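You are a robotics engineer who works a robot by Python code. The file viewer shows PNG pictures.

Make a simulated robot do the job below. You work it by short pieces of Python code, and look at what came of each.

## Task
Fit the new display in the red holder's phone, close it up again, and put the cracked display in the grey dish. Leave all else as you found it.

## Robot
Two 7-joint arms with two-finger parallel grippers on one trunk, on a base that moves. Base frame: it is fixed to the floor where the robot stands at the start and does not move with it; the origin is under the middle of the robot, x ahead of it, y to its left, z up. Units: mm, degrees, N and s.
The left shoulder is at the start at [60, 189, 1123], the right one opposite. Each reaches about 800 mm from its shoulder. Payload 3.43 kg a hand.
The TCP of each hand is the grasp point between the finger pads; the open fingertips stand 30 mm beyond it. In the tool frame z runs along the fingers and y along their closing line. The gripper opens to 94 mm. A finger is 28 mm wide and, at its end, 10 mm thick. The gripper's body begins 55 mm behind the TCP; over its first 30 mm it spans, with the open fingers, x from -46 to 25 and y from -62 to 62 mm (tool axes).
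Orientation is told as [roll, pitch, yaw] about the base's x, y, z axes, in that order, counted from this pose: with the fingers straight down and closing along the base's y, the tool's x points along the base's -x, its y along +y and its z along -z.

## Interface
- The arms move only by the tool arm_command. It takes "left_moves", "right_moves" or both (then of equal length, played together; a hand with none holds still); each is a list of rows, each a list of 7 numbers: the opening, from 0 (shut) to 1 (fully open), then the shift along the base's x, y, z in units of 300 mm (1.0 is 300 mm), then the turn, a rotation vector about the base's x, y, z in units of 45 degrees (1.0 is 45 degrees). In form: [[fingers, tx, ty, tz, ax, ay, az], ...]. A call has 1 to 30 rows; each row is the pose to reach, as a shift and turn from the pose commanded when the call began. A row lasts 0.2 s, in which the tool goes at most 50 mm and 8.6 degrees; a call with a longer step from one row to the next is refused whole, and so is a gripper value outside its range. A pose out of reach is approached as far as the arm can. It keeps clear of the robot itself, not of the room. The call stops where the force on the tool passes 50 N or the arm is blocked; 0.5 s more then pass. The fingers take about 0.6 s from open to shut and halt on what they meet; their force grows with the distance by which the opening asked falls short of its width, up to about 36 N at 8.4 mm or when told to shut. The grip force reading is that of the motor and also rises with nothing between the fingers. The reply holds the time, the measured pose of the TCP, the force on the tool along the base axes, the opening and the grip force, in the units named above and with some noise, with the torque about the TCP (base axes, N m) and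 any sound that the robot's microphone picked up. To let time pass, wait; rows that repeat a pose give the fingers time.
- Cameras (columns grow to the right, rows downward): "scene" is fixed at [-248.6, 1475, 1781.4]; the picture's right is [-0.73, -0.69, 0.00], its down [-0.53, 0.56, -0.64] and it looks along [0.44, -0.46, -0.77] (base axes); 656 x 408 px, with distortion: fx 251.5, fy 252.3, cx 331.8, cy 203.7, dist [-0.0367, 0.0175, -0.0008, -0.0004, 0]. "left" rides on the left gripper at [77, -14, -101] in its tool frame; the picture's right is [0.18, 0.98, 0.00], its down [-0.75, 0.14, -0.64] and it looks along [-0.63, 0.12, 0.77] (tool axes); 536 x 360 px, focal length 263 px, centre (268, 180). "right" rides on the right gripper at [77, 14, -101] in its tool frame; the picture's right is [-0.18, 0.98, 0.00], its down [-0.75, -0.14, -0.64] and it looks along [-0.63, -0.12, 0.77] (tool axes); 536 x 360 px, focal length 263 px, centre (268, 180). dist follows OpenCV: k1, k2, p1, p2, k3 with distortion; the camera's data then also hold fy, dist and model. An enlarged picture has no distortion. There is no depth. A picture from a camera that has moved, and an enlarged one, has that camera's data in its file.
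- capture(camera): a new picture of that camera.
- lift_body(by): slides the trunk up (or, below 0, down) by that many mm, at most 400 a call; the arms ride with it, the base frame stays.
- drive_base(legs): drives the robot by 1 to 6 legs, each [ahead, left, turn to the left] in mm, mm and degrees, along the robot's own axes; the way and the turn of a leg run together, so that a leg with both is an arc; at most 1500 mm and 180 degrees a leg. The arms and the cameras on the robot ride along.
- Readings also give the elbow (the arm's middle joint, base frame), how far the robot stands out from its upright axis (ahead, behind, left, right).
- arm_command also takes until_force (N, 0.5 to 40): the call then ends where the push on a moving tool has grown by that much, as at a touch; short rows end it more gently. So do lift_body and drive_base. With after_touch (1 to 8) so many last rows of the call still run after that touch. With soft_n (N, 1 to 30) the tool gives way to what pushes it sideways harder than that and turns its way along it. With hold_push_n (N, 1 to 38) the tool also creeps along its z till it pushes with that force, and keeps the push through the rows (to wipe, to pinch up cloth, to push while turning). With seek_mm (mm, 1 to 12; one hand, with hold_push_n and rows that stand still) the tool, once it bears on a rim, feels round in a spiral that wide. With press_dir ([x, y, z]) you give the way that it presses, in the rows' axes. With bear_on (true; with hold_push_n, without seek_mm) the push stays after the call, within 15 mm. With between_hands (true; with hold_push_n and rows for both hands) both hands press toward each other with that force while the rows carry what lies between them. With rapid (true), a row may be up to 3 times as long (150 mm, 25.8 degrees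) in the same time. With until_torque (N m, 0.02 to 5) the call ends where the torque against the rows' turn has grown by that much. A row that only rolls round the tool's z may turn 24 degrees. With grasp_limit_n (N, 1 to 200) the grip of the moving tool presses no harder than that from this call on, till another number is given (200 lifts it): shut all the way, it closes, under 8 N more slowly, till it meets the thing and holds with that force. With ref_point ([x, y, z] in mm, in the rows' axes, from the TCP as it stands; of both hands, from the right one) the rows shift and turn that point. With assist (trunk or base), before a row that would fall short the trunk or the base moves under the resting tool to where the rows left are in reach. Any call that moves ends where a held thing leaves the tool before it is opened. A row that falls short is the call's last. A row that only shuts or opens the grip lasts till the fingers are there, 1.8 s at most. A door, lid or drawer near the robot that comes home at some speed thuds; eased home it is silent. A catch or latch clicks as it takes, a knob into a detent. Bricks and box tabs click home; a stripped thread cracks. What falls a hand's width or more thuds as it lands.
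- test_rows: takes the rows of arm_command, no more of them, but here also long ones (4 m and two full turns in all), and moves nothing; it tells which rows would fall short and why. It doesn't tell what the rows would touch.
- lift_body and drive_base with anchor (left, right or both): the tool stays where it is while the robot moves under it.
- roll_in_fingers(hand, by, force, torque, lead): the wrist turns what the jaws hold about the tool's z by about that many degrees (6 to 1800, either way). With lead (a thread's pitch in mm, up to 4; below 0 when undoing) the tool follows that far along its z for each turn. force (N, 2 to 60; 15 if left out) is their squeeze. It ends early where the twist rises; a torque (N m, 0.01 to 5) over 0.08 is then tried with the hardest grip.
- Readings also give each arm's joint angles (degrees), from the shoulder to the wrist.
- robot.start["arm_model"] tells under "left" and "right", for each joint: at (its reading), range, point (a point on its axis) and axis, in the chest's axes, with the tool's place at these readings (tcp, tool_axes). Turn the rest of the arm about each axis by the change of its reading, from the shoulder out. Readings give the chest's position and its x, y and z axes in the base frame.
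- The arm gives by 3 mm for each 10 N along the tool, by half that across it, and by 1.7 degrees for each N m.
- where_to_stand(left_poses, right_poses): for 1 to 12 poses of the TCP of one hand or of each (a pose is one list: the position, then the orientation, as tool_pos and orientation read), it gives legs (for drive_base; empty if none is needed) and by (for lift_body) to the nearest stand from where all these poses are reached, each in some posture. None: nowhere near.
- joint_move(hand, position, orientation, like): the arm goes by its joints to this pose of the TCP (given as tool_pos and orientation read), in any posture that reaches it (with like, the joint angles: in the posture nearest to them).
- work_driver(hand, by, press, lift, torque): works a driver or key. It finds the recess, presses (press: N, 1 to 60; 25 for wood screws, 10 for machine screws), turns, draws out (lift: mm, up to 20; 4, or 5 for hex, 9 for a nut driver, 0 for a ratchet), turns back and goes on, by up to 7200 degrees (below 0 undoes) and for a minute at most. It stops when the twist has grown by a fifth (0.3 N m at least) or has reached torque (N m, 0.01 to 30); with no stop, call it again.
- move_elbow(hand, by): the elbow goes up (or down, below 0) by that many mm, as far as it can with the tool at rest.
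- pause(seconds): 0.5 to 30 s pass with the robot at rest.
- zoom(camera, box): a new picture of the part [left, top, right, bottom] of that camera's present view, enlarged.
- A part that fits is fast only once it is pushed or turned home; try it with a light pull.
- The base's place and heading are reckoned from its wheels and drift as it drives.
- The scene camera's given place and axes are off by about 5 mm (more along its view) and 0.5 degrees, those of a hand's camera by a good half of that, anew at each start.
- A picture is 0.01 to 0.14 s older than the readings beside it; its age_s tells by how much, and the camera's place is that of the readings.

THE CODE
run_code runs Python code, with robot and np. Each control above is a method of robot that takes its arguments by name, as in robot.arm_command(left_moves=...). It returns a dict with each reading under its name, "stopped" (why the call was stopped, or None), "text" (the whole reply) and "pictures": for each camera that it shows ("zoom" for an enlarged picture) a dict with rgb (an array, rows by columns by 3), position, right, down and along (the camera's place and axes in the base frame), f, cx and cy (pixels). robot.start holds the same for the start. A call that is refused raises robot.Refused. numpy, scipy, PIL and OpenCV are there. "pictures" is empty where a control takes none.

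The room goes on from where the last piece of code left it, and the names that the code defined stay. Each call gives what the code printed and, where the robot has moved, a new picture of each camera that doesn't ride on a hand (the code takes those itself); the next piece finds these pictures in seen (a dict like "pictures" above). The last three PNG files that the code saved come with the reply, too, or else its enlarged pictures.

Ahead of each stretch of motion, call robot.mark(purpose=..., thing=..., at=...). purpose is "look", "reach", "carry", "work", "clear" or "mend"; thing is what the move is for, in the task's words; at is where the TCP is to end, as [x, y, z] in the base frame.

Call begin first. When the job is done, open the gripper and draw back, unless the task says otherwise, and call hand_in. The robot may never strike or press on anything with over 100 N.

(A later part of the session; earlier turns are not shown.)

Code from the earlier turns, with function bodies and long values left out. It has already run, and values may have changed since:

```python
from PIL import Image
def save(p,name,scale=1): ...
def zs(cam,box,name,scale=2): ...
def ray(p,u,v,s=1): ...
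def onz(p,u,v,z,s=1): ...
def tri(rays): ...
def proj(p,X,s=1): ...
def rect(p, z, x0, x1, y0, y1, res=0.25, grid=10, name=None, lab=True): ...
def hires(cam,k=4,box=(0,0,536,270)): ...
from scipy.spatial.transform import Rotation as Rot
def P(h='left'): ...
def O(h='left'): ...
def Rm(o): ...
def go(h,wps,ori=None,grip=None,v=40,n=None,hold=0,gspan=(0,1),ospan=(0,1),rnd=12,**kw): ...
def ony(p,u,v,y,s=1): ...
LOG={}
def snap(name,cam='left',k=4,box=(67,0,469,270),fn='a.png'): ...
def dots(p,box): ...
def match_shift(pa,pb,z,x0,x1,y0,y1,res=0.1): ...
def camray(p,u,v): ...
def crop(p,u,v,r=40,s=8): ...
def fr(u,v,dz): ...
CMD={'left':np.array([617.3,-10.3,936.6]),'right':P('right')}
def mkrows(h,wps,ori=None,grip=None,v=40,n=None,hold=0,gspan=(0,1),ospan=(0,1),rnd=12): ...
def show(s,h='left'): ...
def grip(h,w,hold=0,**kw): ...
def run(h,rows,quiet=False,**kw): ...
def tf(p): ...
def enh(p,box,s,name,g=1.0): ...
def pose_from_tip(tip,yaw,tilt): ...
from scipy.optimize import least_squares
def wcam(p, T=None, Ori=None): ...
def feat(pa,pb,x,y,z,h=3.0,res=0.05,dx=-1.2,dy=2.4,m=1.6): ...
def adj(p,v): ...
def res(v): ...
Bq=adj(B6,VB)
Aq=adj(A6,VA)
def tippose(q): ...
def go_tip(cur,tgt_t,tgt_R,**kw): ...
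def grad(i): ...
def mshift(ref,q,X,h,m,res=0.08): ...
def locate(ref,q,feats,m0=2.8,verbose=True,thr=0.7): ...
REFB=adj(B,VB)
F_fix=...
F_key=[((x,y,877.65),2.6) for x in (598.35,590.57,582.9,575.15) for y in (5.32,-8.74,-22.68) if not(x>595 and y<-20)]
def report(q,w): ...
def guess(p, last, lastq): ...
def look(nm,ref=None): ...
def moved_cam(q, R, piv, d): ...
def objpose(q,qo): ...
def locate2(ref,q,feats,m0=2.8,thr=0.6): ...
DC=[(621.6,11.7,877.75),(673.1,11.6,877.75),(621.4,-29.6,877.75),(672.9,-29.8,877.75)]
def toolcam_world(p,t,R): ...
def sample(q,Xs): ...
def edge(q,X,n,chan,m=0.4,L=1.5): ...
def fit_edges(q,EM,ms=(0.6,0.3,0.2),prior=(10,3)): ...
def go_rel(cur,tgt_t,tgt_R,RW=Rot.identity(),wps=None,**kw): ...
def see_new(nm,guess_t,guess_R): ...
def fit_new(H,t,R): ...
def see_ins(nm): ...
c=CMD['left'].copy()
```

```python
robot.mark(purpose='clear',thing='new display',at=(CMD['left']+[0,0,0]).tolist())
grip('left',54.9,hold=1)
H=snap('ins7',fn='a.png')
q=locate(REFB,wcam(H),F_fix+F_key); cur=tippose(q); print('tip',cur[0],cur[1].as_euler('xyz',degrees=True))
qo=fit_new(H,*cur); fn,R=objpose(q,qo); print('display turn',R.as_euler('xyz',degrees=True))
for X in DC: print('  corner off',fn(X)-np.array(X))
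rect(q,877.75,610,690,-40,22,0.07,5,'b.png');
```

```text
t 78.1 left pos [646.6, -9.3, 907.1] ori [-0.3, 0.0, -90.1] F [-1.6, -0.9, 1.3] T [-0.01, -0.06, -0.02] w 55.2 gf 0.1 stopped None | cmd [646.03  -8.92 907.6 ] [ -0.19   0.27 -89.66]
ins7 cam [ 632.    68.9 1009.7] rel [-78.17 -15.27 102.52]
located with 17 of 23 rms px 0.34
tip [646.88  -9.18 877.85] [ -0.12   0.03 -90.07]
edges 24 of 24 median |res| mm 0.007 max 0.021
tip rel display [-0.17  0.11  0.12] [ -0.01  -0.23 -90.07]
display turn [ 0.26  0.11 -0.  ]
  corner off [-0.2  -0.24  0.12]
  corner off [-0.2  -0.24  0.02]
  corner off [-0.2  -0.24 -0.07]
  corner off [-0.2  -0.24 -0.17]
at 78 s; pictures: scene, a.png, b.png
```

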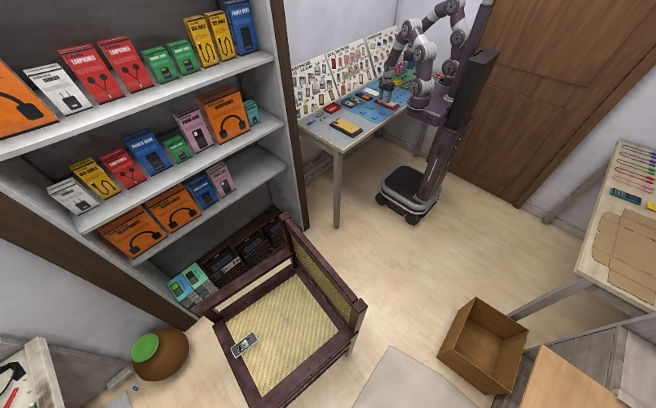

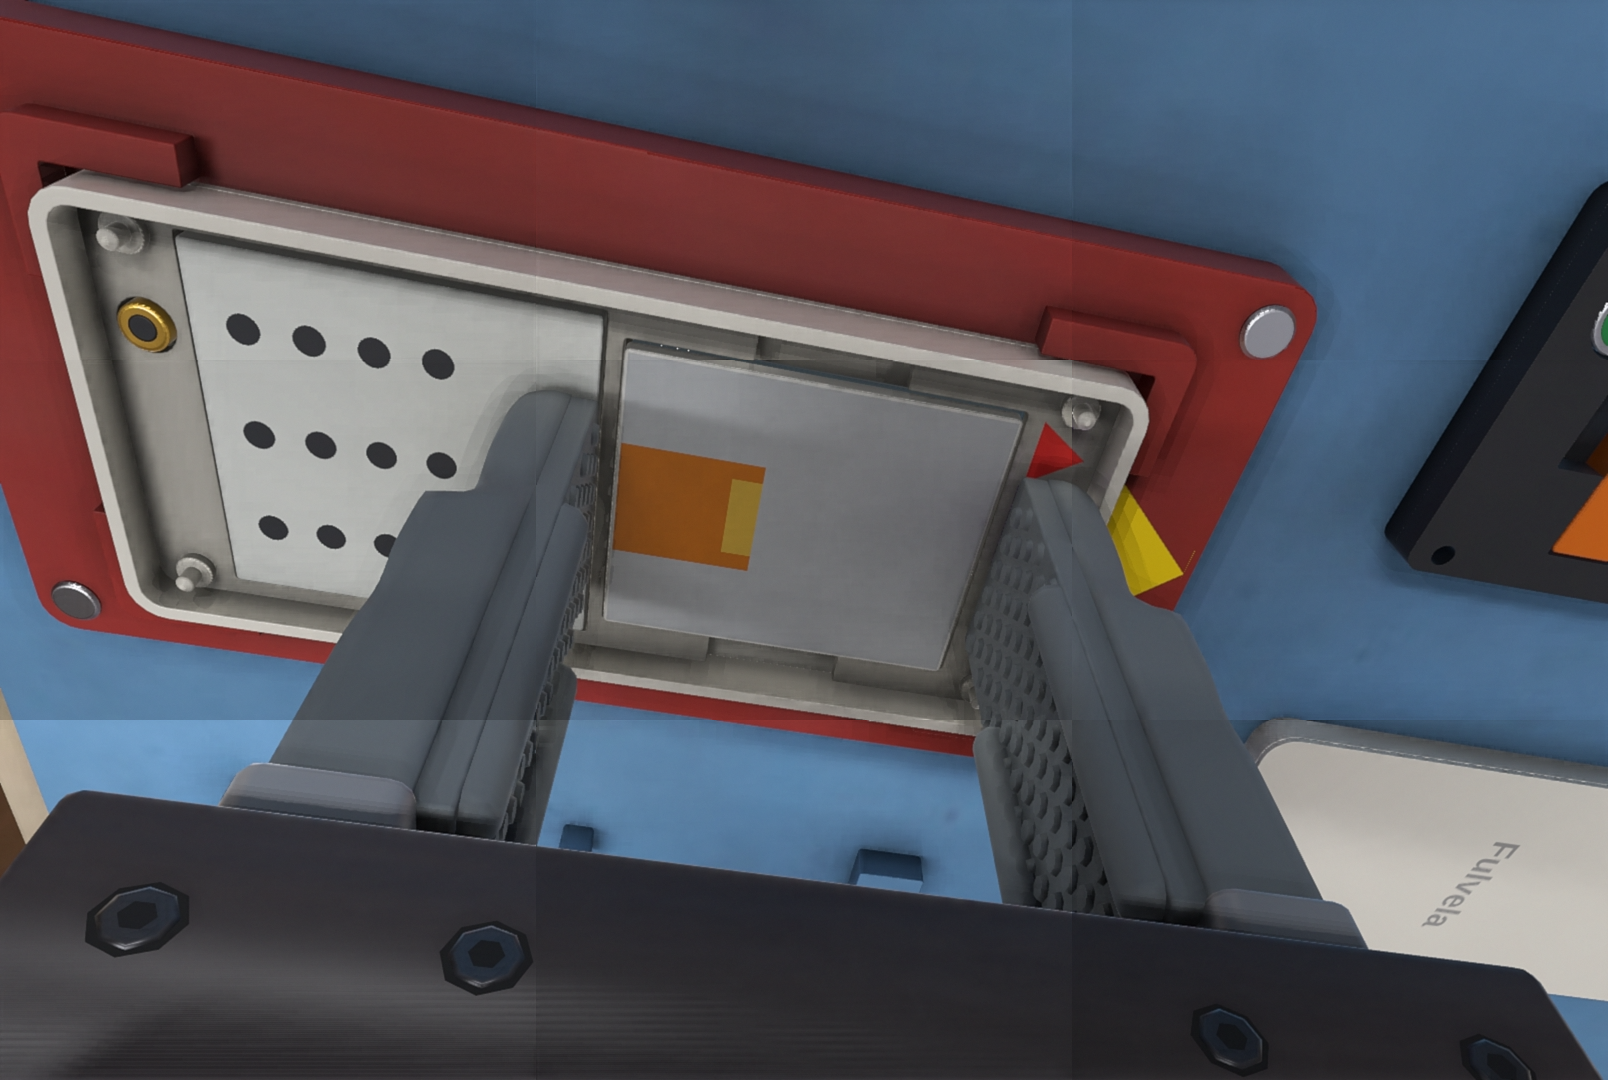

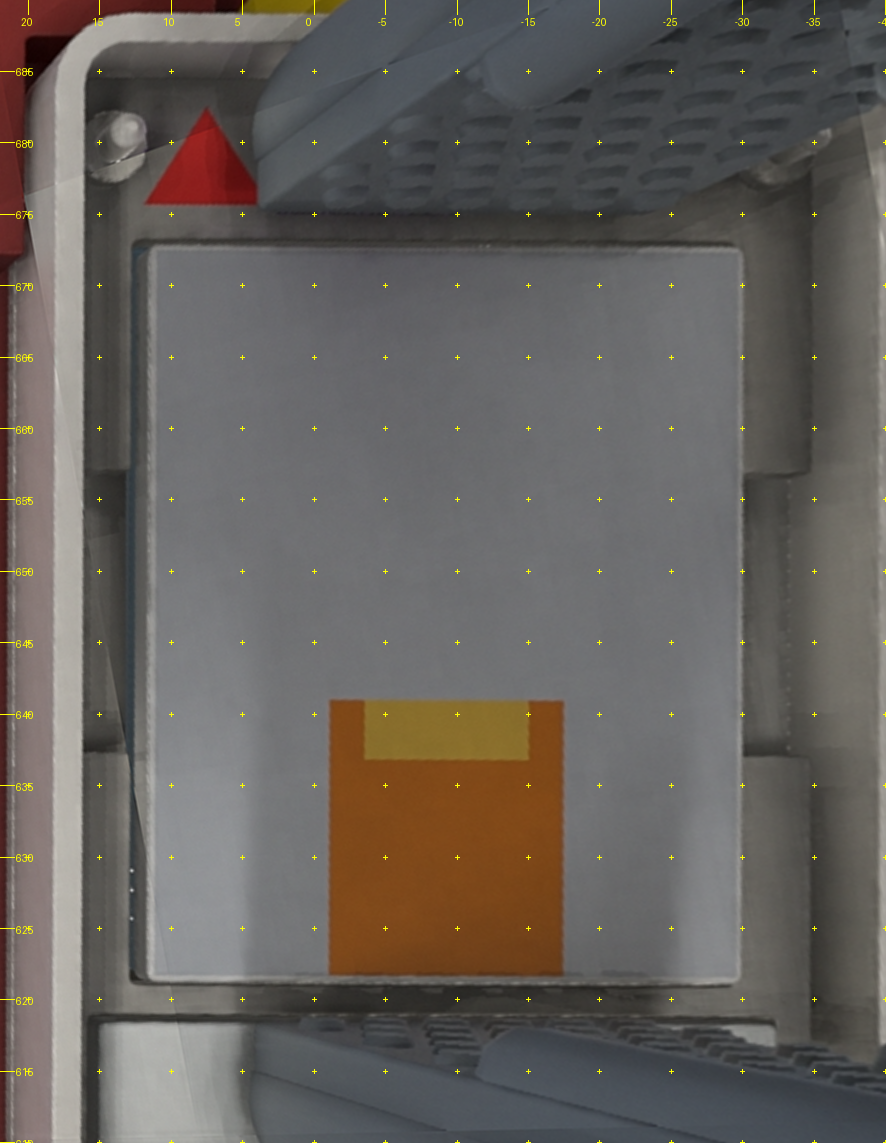

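```python
c=CMD['left'].copy()
robot.mark(purpose='clear',thing='new display',at=(c+[0,0,22]).tolist())
go('left',[c+[0,0,22]],n=4)
H=snap('ins8',fn='a.png')
q=locate(REFB,wcam(H),F_fix+F_key); cur=tippose(q); print('tip',cur[0],cur[1].as_euler('xyz',degrees=True)); Q8=q
for X,h in [((679.47,-1.07,877.85),1.6),((679.47,-9.04,877.85),1.6),((679.26,-22.37,877.88),2.2),((562.6,3.7,877.8),2.5),((578,5.3,877.65),5),((594,-8.7,877.65),5)]:
    print(X,mshift(REFB,q,X,h,1.5))
rect(q,877.75,550,695,-42,24,0.11,10,'b.png');
```

```text
t 79.4 left pos [648.3, -10.3, 928.8] ori [-0.4, 0.0, -89.9] F [-0.3, -0.6, -1.2] T [0.02, 0.03, 0.01] w 55.3 gf 0.1 stopped None | cmd [646.03  -8.92 929.6 ] [ -0.19   0.27 -89.66]
ins8 cam [ 633.6   67.6 1029.9] rel [-77.93 -15.27 101.  ]
located with 17 of 23 rms px 0.38
tip [648.7   -8.83 899.69] [ -0.07  -0.22 -89.99]
(679.47, -1.07, 877.85) (array([0.32, 0.33, 0.  ]), np.float32(0.9947353))
(679.47, -9.04, 877.85) (array([0.33, 0.33, 0.  ]), np.float32(0.98169124))
(679.26, -22.37, 877.88) (array([0.43, 0.08, 0.  ]), np.float32(0.95651466))
(562.6, 3.7, 877.8) (array([0., 0., 0.]), np.float32(0.8660396))
(578, 5.3, 877.65) (array([0.01, 0.04, 0.  ]), np.float32(0.9752589))
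(594, -8.7, 877.65) (array([0., 0., 0.]), np.float32(0.98676676))
at 79 s; pictures: scene, a.png, b.png
```

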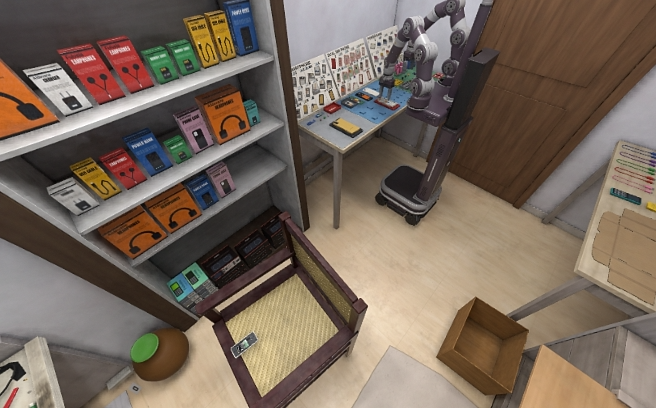

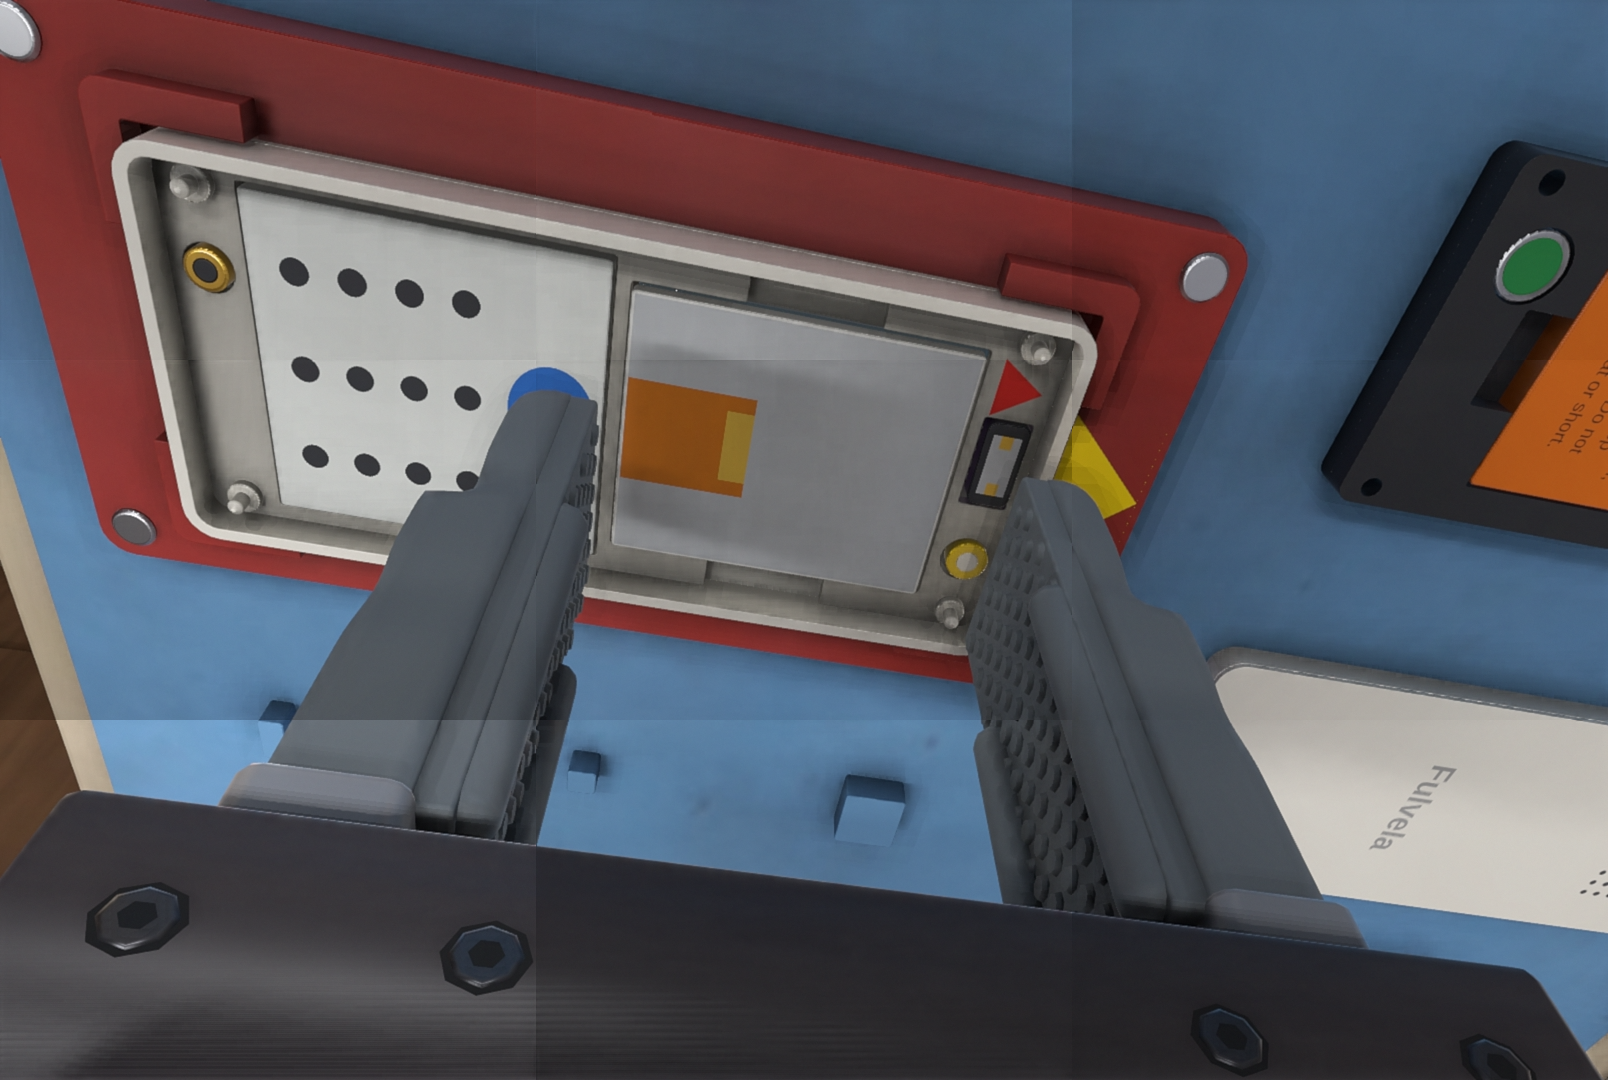

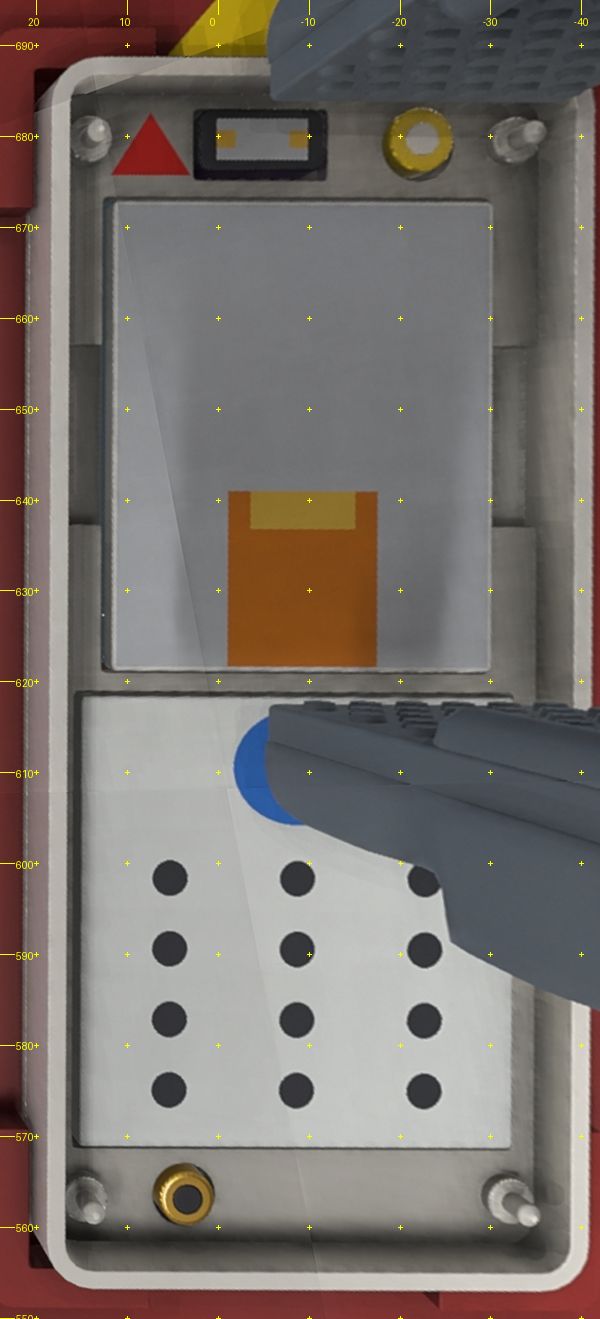

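```python
c=CMD['left'].copy()
robot.mark(purpose='reach',thing='main board, by its shield can',at=[834,108.5,900.5])
rows=mkrows('left',[[c[0]+8,c[1]+5,948],[834,108.5,948],[834,108.5,908]],ori=[0,0,0.3],grip=36,rnd=25,n=19,ospan=(0,0.88),gspan=(0.3,0.7),hold=1)
print(robot.test_rows(left_moves=rows)['text'])
run('left',rows)
H=snap('board_re',fn='a.png')
REFBD=tf(LOG['board_grip'])
rect(REFBD,0,-75,40,-55,55,0.1,10,'b.png');
```

```text
every row is in reach
t 83.8 left pos [835.6, 108.6, 906.8] ori [-0.2, 0.0, 0.4] F [-0.7, 0.3, -0.2] T [0.01, -0.01, -0.01] w 37.0 gf 0.0 stopped None | cmd [834.  108.5 908. ] [0.  0.  0.3]
board_re cam [ 758.3   94.3 1008.8] rel [-77.4  -14.12 101.95]
at 84 s; pictures: scene, a.png, b.png
```

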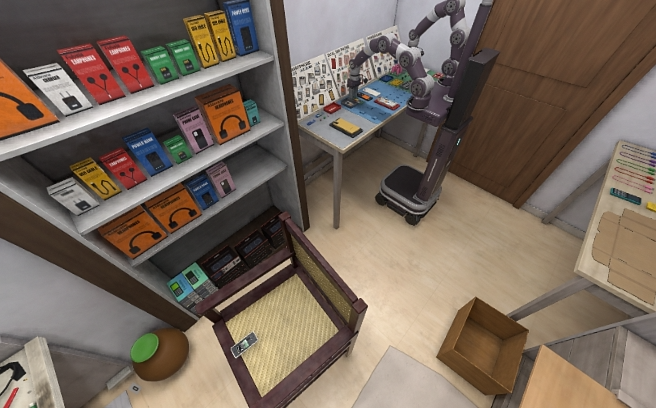

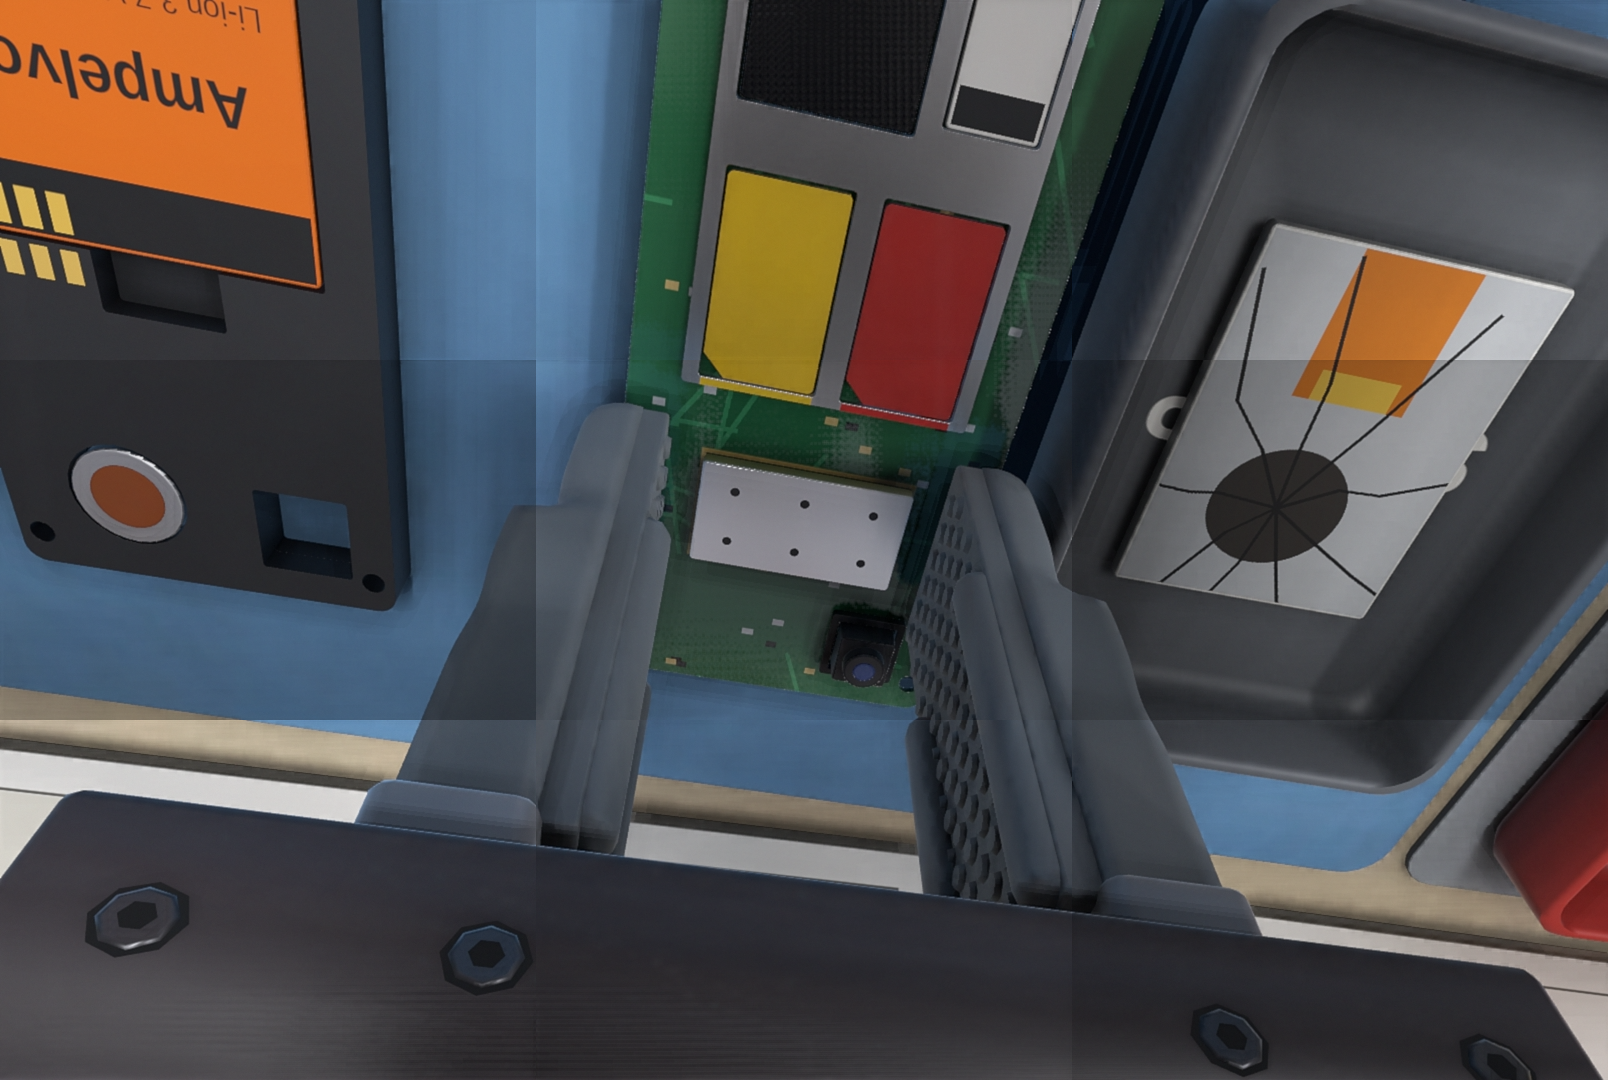

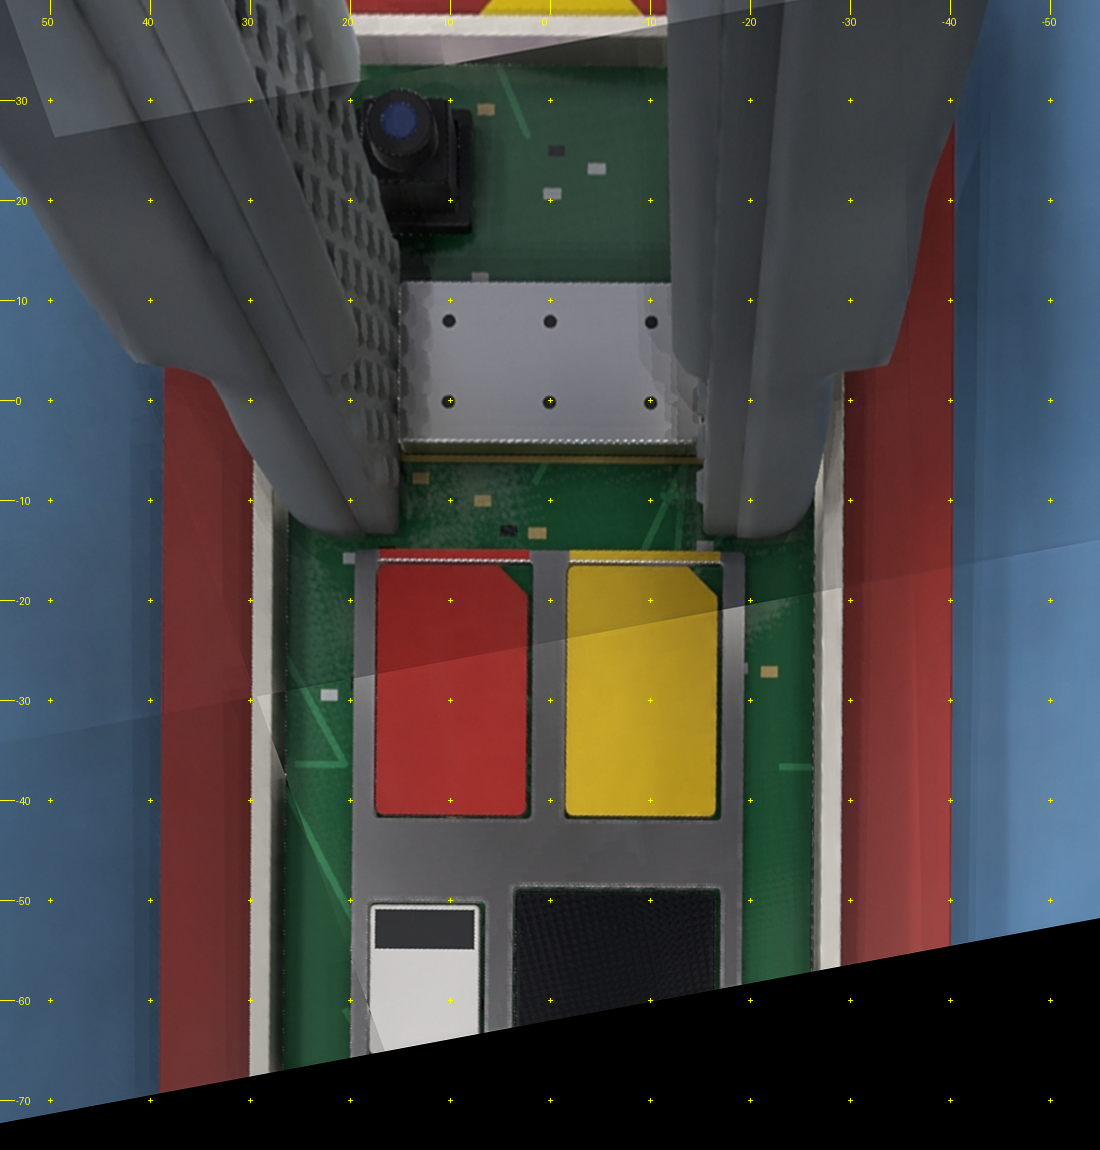

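```python
F_bd=[((20.7,-0.1,0),1.8),((23.2,-4.6,0),1.8),((29.1,6.4,0),1.6),((-10,6.8,0),1.6),((-13.2,1.3,0),1.5),((-27.1,-21.9,0),1.8),((-29.5,22.1,0),1.8),((-36,22,0),2.2),((-36.5,-23.8,0),1.5)]+[((x,y,2.3),1.5) for x in (6.57,-1.39) for y in (9.7,-0.23,-10.05)]+[((-52.5,12.5,0.9),3),((-42.5,0,1.2),2.5),((-42.5,-16.5,1.2),2.5),((-16.5,0,1.2),2.5)]
I3=Rot.identity()
def loc_part(ref,H,feats,t0,R0=I3,m0=2.8,prior=(3,0.8)):
    q=toolcam_world(H,t0,R0)
    for m in (m0,0.8,0.5):
        ob=[]
        for X,h in feats:
            d,sc=mshift(ref,q,X,h,m)
            if sc>0.7: ob.append((np.array(X,float),proj(q,np.array(X)+d)))
        def r(v):
            a=adj(q,v); return np.r_[np.concatenate([(proj(a,X)-u)/0.3 for X,u in ob]),v[:3]/prior[0],v[3:]/prior[1]]
        o=least_squares(r,np.zeros(6),loss='soft_l1'); q=adj(q,o.x)
    c=tippose(q); print('n',len(ob),'/',len(feats),'medpx',np.round(np.median(np.abs(o.fun[:-6]))*0.3,2),'tip',c[0],c[1].as_euler('xyz',degrees=True))
    return c,q
cur,q=loc_part(REFBD,LOG['board_re'],F_bd,[0,0,6.5])
# pins and rim
for nm,ua,ub in [('pin FR',(271,939),(1016,571)),('pin FL',(634,995),(1165,228))]:
    print(nm,tri([ray(Aq,*ua),ray(Bq,*ub)]))
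```

```text
n 17 / 19 medpx 0.08 tip [ 0.22 -0.77  6.22] [-0.31  0.09  0.06]
pin FR (array([679.58, -32.36, 881.15]), [np.float64(0.0837880548617681), np.float64(0.08378805486142758)])
pin FL (array([679.61,  14.36, 881.24]), [np.float64(0.05277701423454733), np.float64(0.05277701423448957)])
at 84 s; pictures: none, as the robot has not moved
```

```python
s=go_rel(cur,[0,0,-1.8],I3,wps=[[0,0,5]],n=7,rnd=0.5,ospan=(0,0.4),until_force=1.5)
grip('left',0,hold=1,grasp_limit_n=16)
H=snap('board_g2',fn='a.png')
inh_b,q=loc_part(REFBD,H,F_bd,[0,0,0],m0=2.0)
```

```text
shift [-0.27  0.61 -8.02] turn [ 0.31 -0.09 -0.06]
t 85.4 left pos [833.2, 108.9, 900.6] ori [0.2, -0.2, 0.4] F [-0.7, -1.0, 1.0] T [-0.02, 0.02, -0.01] w 37.0 gf 0.4 stopped None | cmd [833.73 109.11 899.98] [ 0.31 -0.1   0.24]
t 86.4 left pos [833.3, 108.9, 900.6] ori [0.1, -0.1, 0.4] F [0.0, 0.9, -0.5] T [-0.01, -0.01, 0.01] w 29.3 gf 13.9 stopped None | cmd [833.73 109.11 899.98] [ 0.31 -0.1   0.24]
board_g2 cam [ 757.7   95.8 1002.1] rel [-75.51 -12.39 101.65]
n 15 / 19 medpx 0.07 tip [ 0.67  0.   -0.28] [-0.01  0.02 -0.2 ]
at 86 s; pictures: scene, a.png
```

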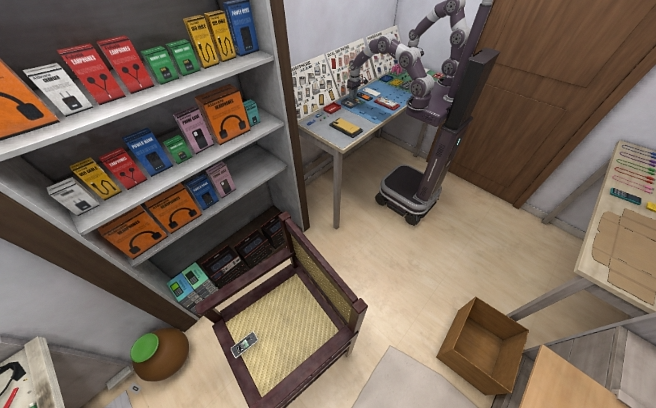

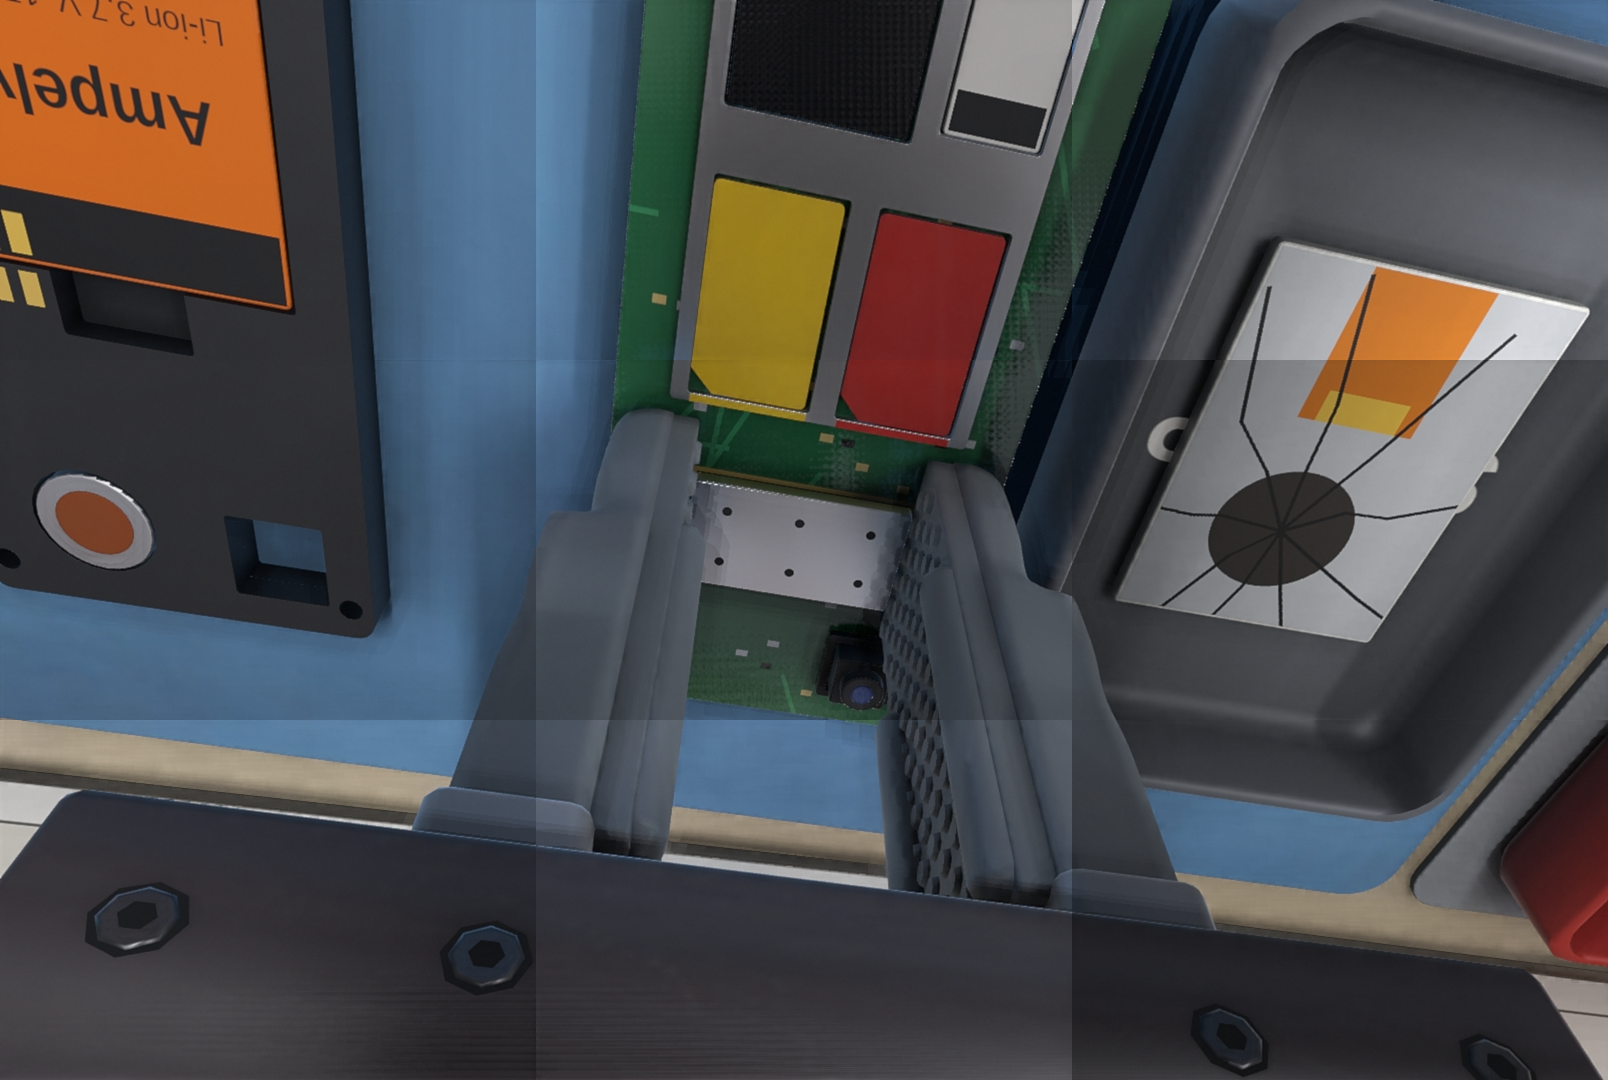

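```python
c=CMD['left'].copy()
robot.mark(purpose='carry',thing='main board',at=[650.9,-9.75,909.5])
go('left',[[c[0],c[1],946],[650.9,-9.75,946],[650.9,-9.75,919]],ori=[0.1,0,0.1],rnd=18,v=32,hold=1)
H=snap('board_in1',fn='a.png')
save(LOG['board_grip'],'b.png')
rect(REFBD,-9.5,-75,120,-110,130,0.17,10,'c.png');
```

```text
t 89.7 left pos [651.5, -11.1, 919.4] ori [0.0, 0.0, -0.2] F [0.8, 0.0, -0.5] T [0.03, -0.03, 0.0] w 29.3 gf 13.4 stopped None | cmd [650.9   -9.75 919.  ] [0.1 0.  0.1]
board_in1 cam [ 574.6  -24.4 1020.9] rel [-76.85 -13.57 101.5 ]
at 90 s; pictures: scene, a.png, b.png, c.png
```

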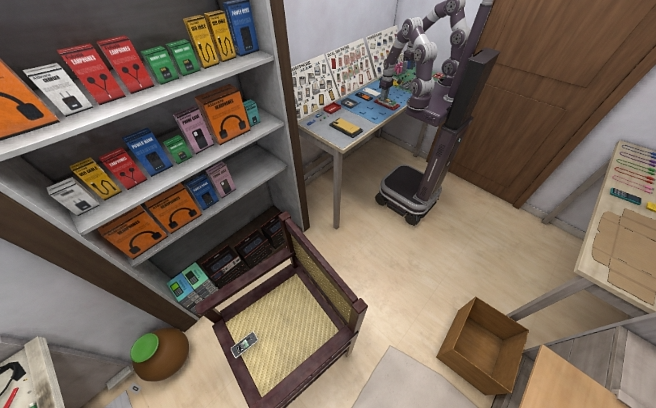

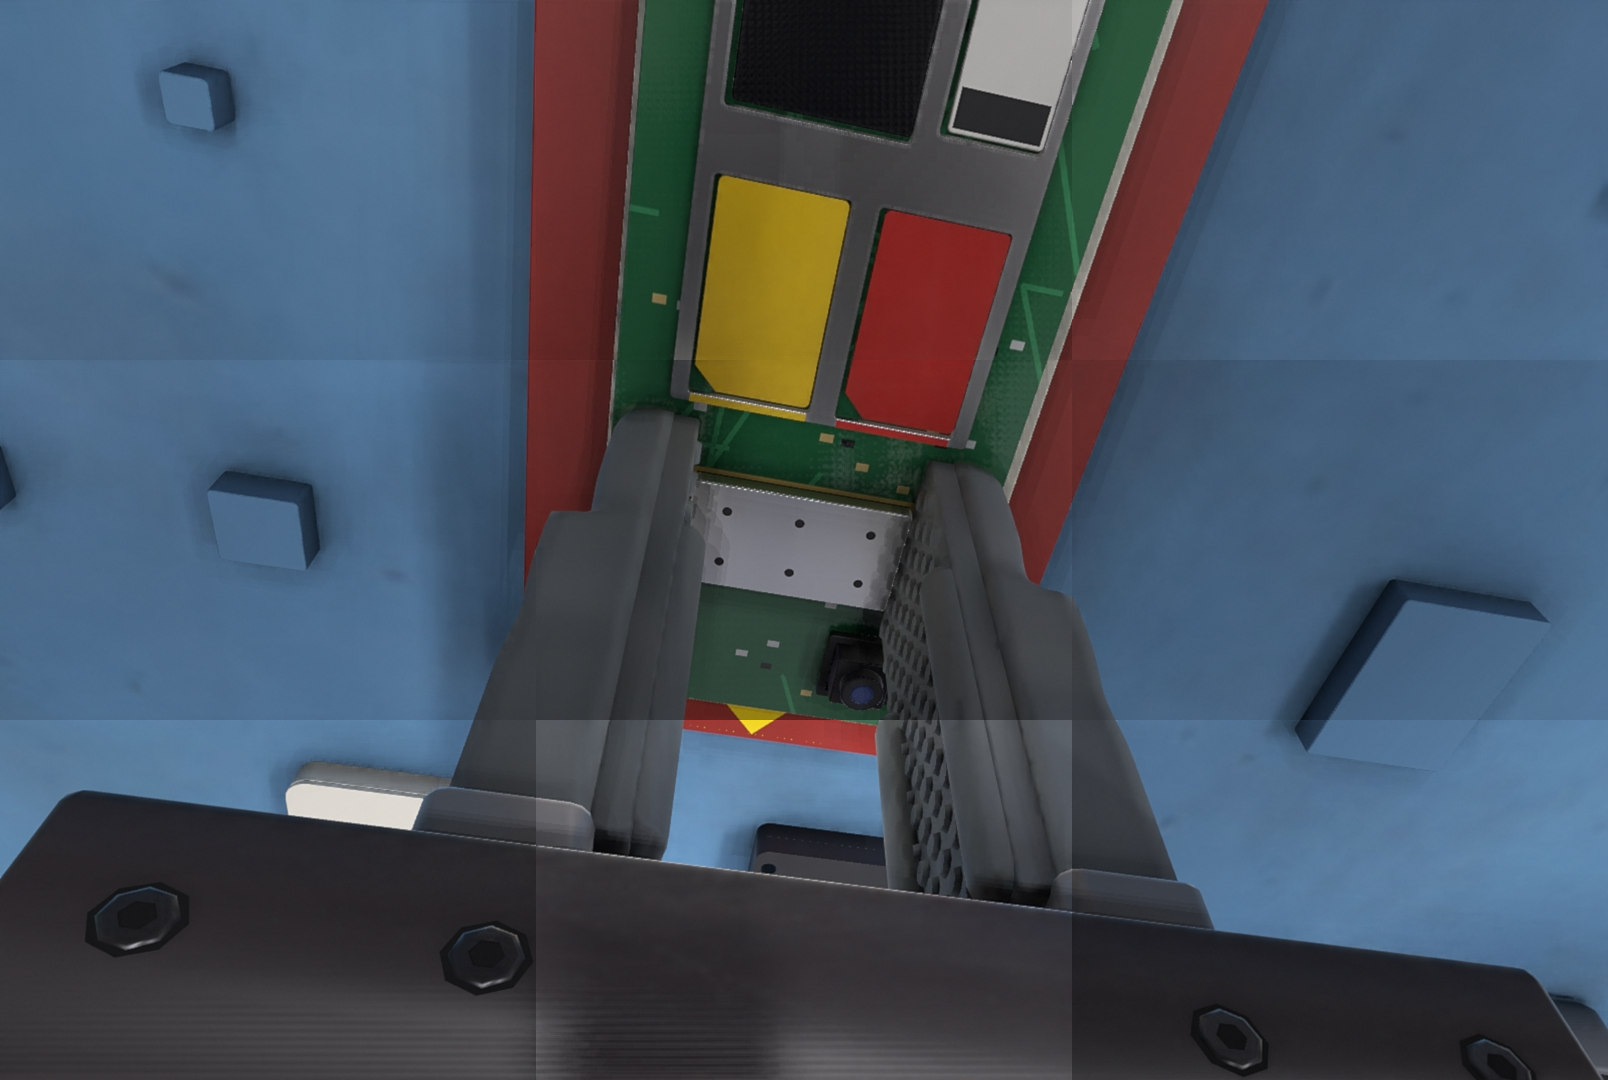

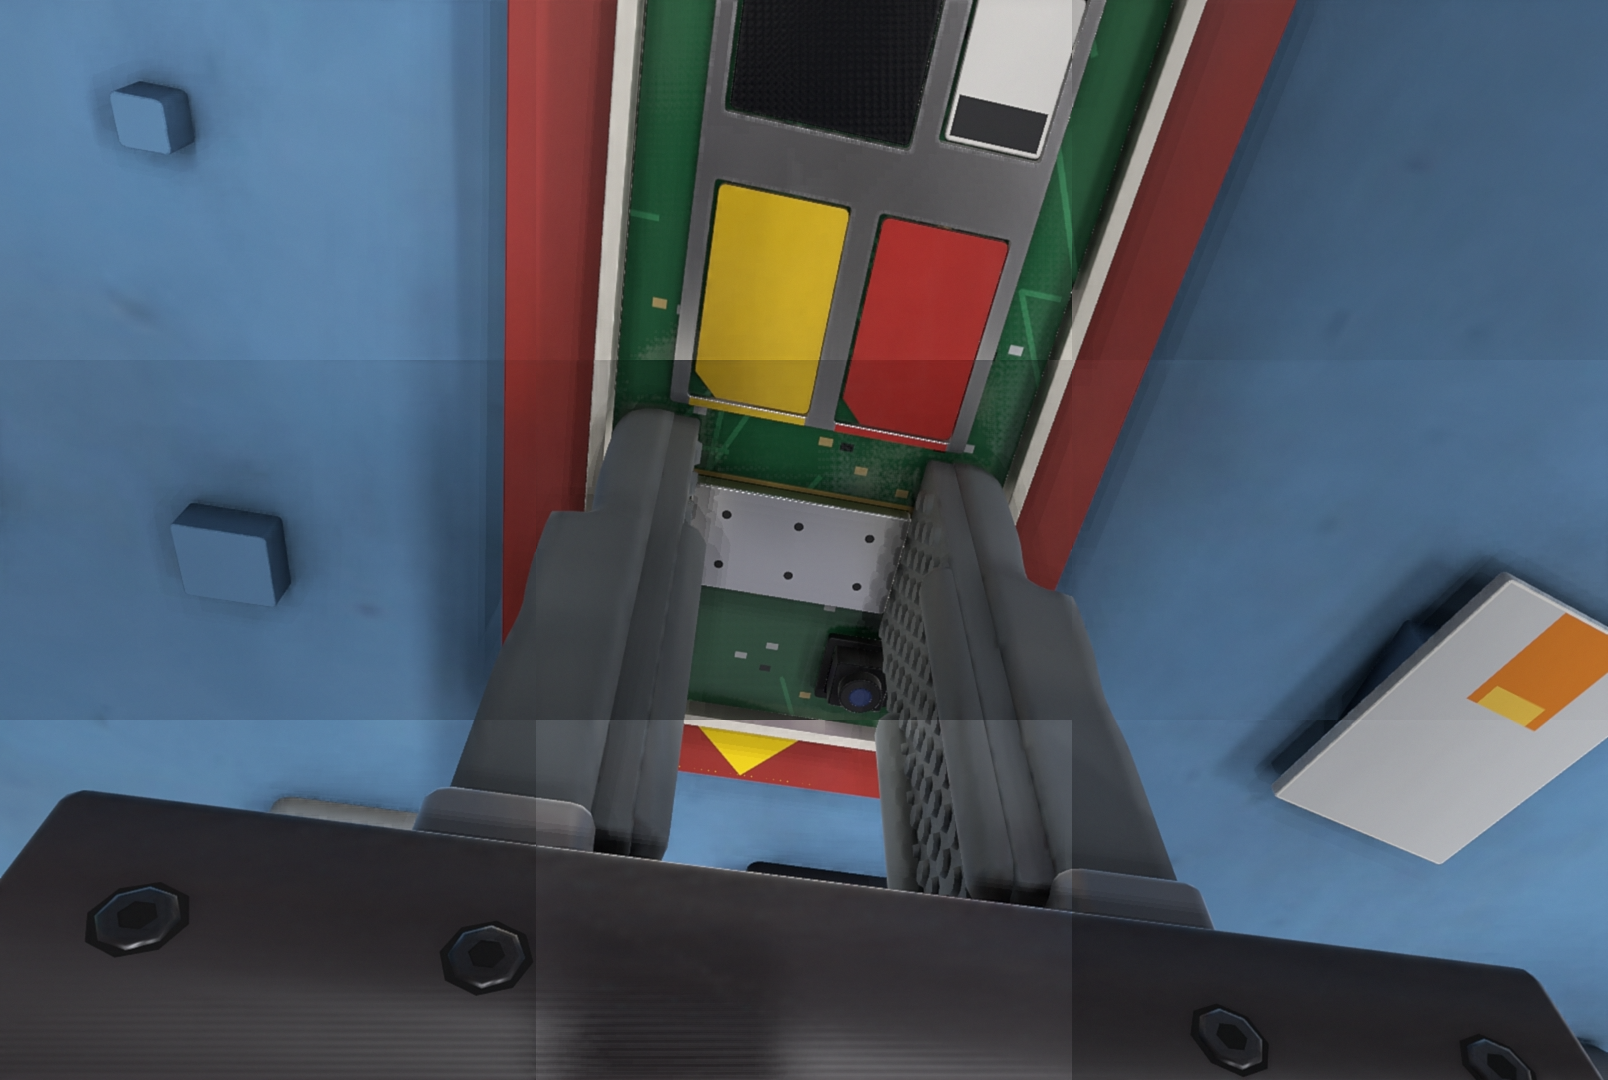

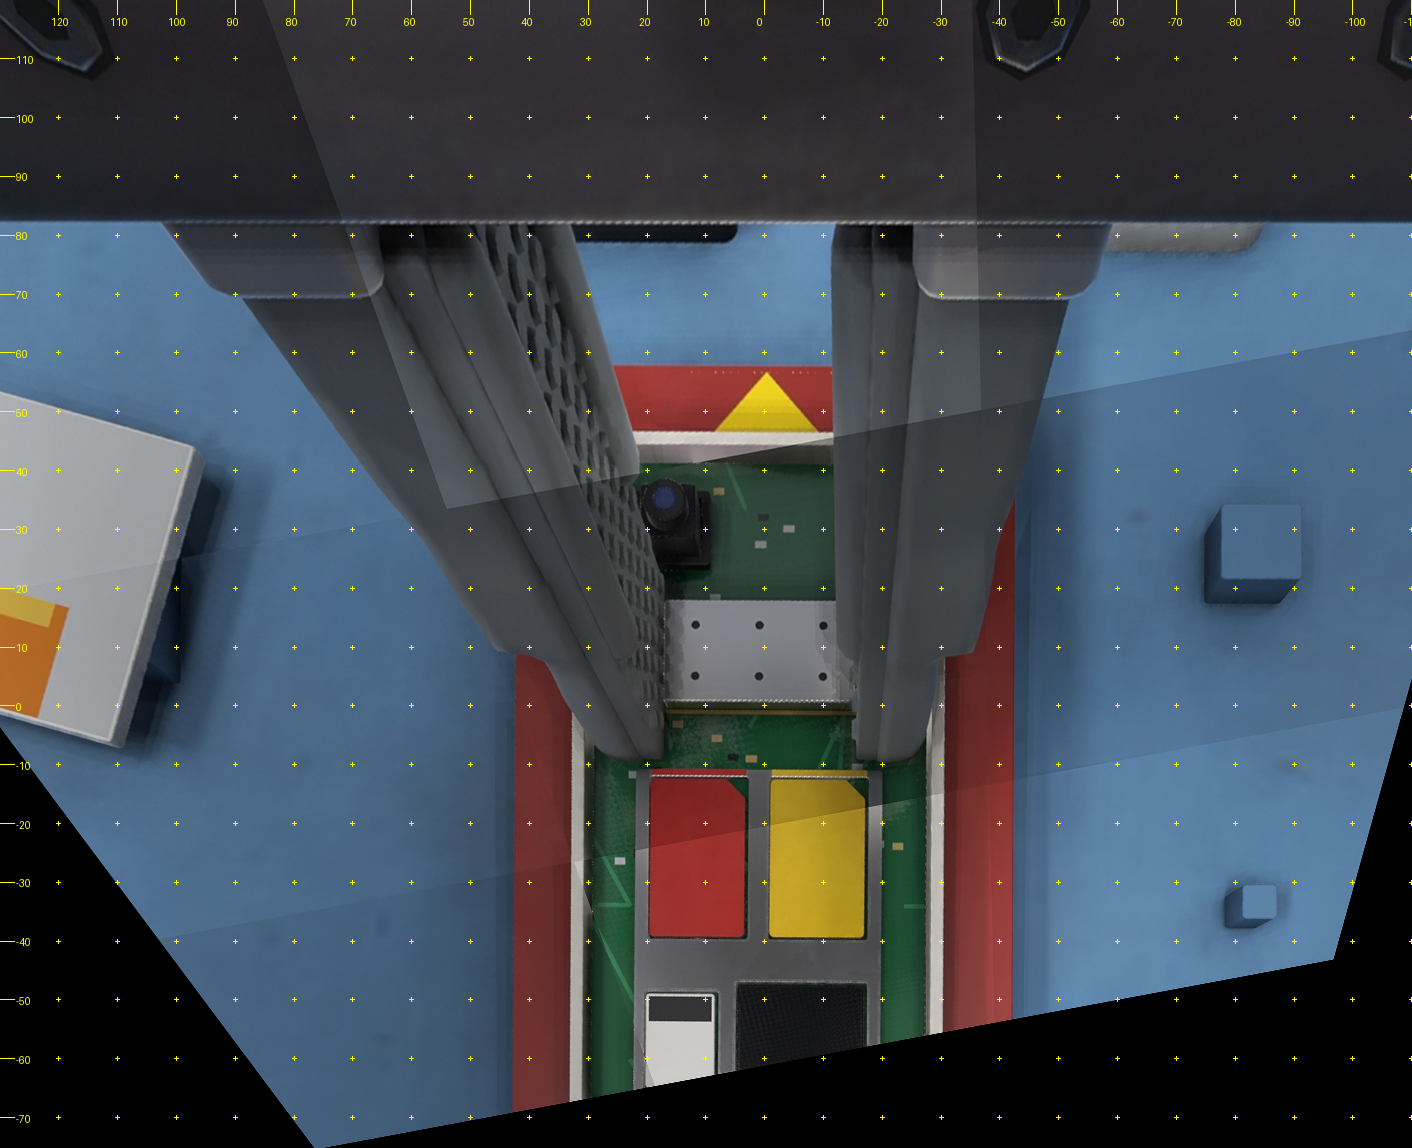

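```python
for k in ['board_grip','board_pull','board_in1']:
    p=LOG[k]; print(k,p['rgb'].shape,p['f'],p['position'])
Image.fromarray(LOG['board_grip']['rgb']).save('a.png')
Image.fromarray(LOG['board_pull']['rgb']).save('b.png')
Image.fromarray(LOG['board_in1']['rgb']).save('c.png')
```

```text
board_grip (1080, 1608, 3) 1051.6 [ 573.6  -22.9 1011.3]
board_pull (1080, 1608, 3) 1051.6 [ 574.2  -22.9 1020.3]
board_in1 (1080, 1608, 3) 1051.6 [ 574.6  -24.4 1020.9]
at 90 s; pictures: a.png, b.png, c.png
```

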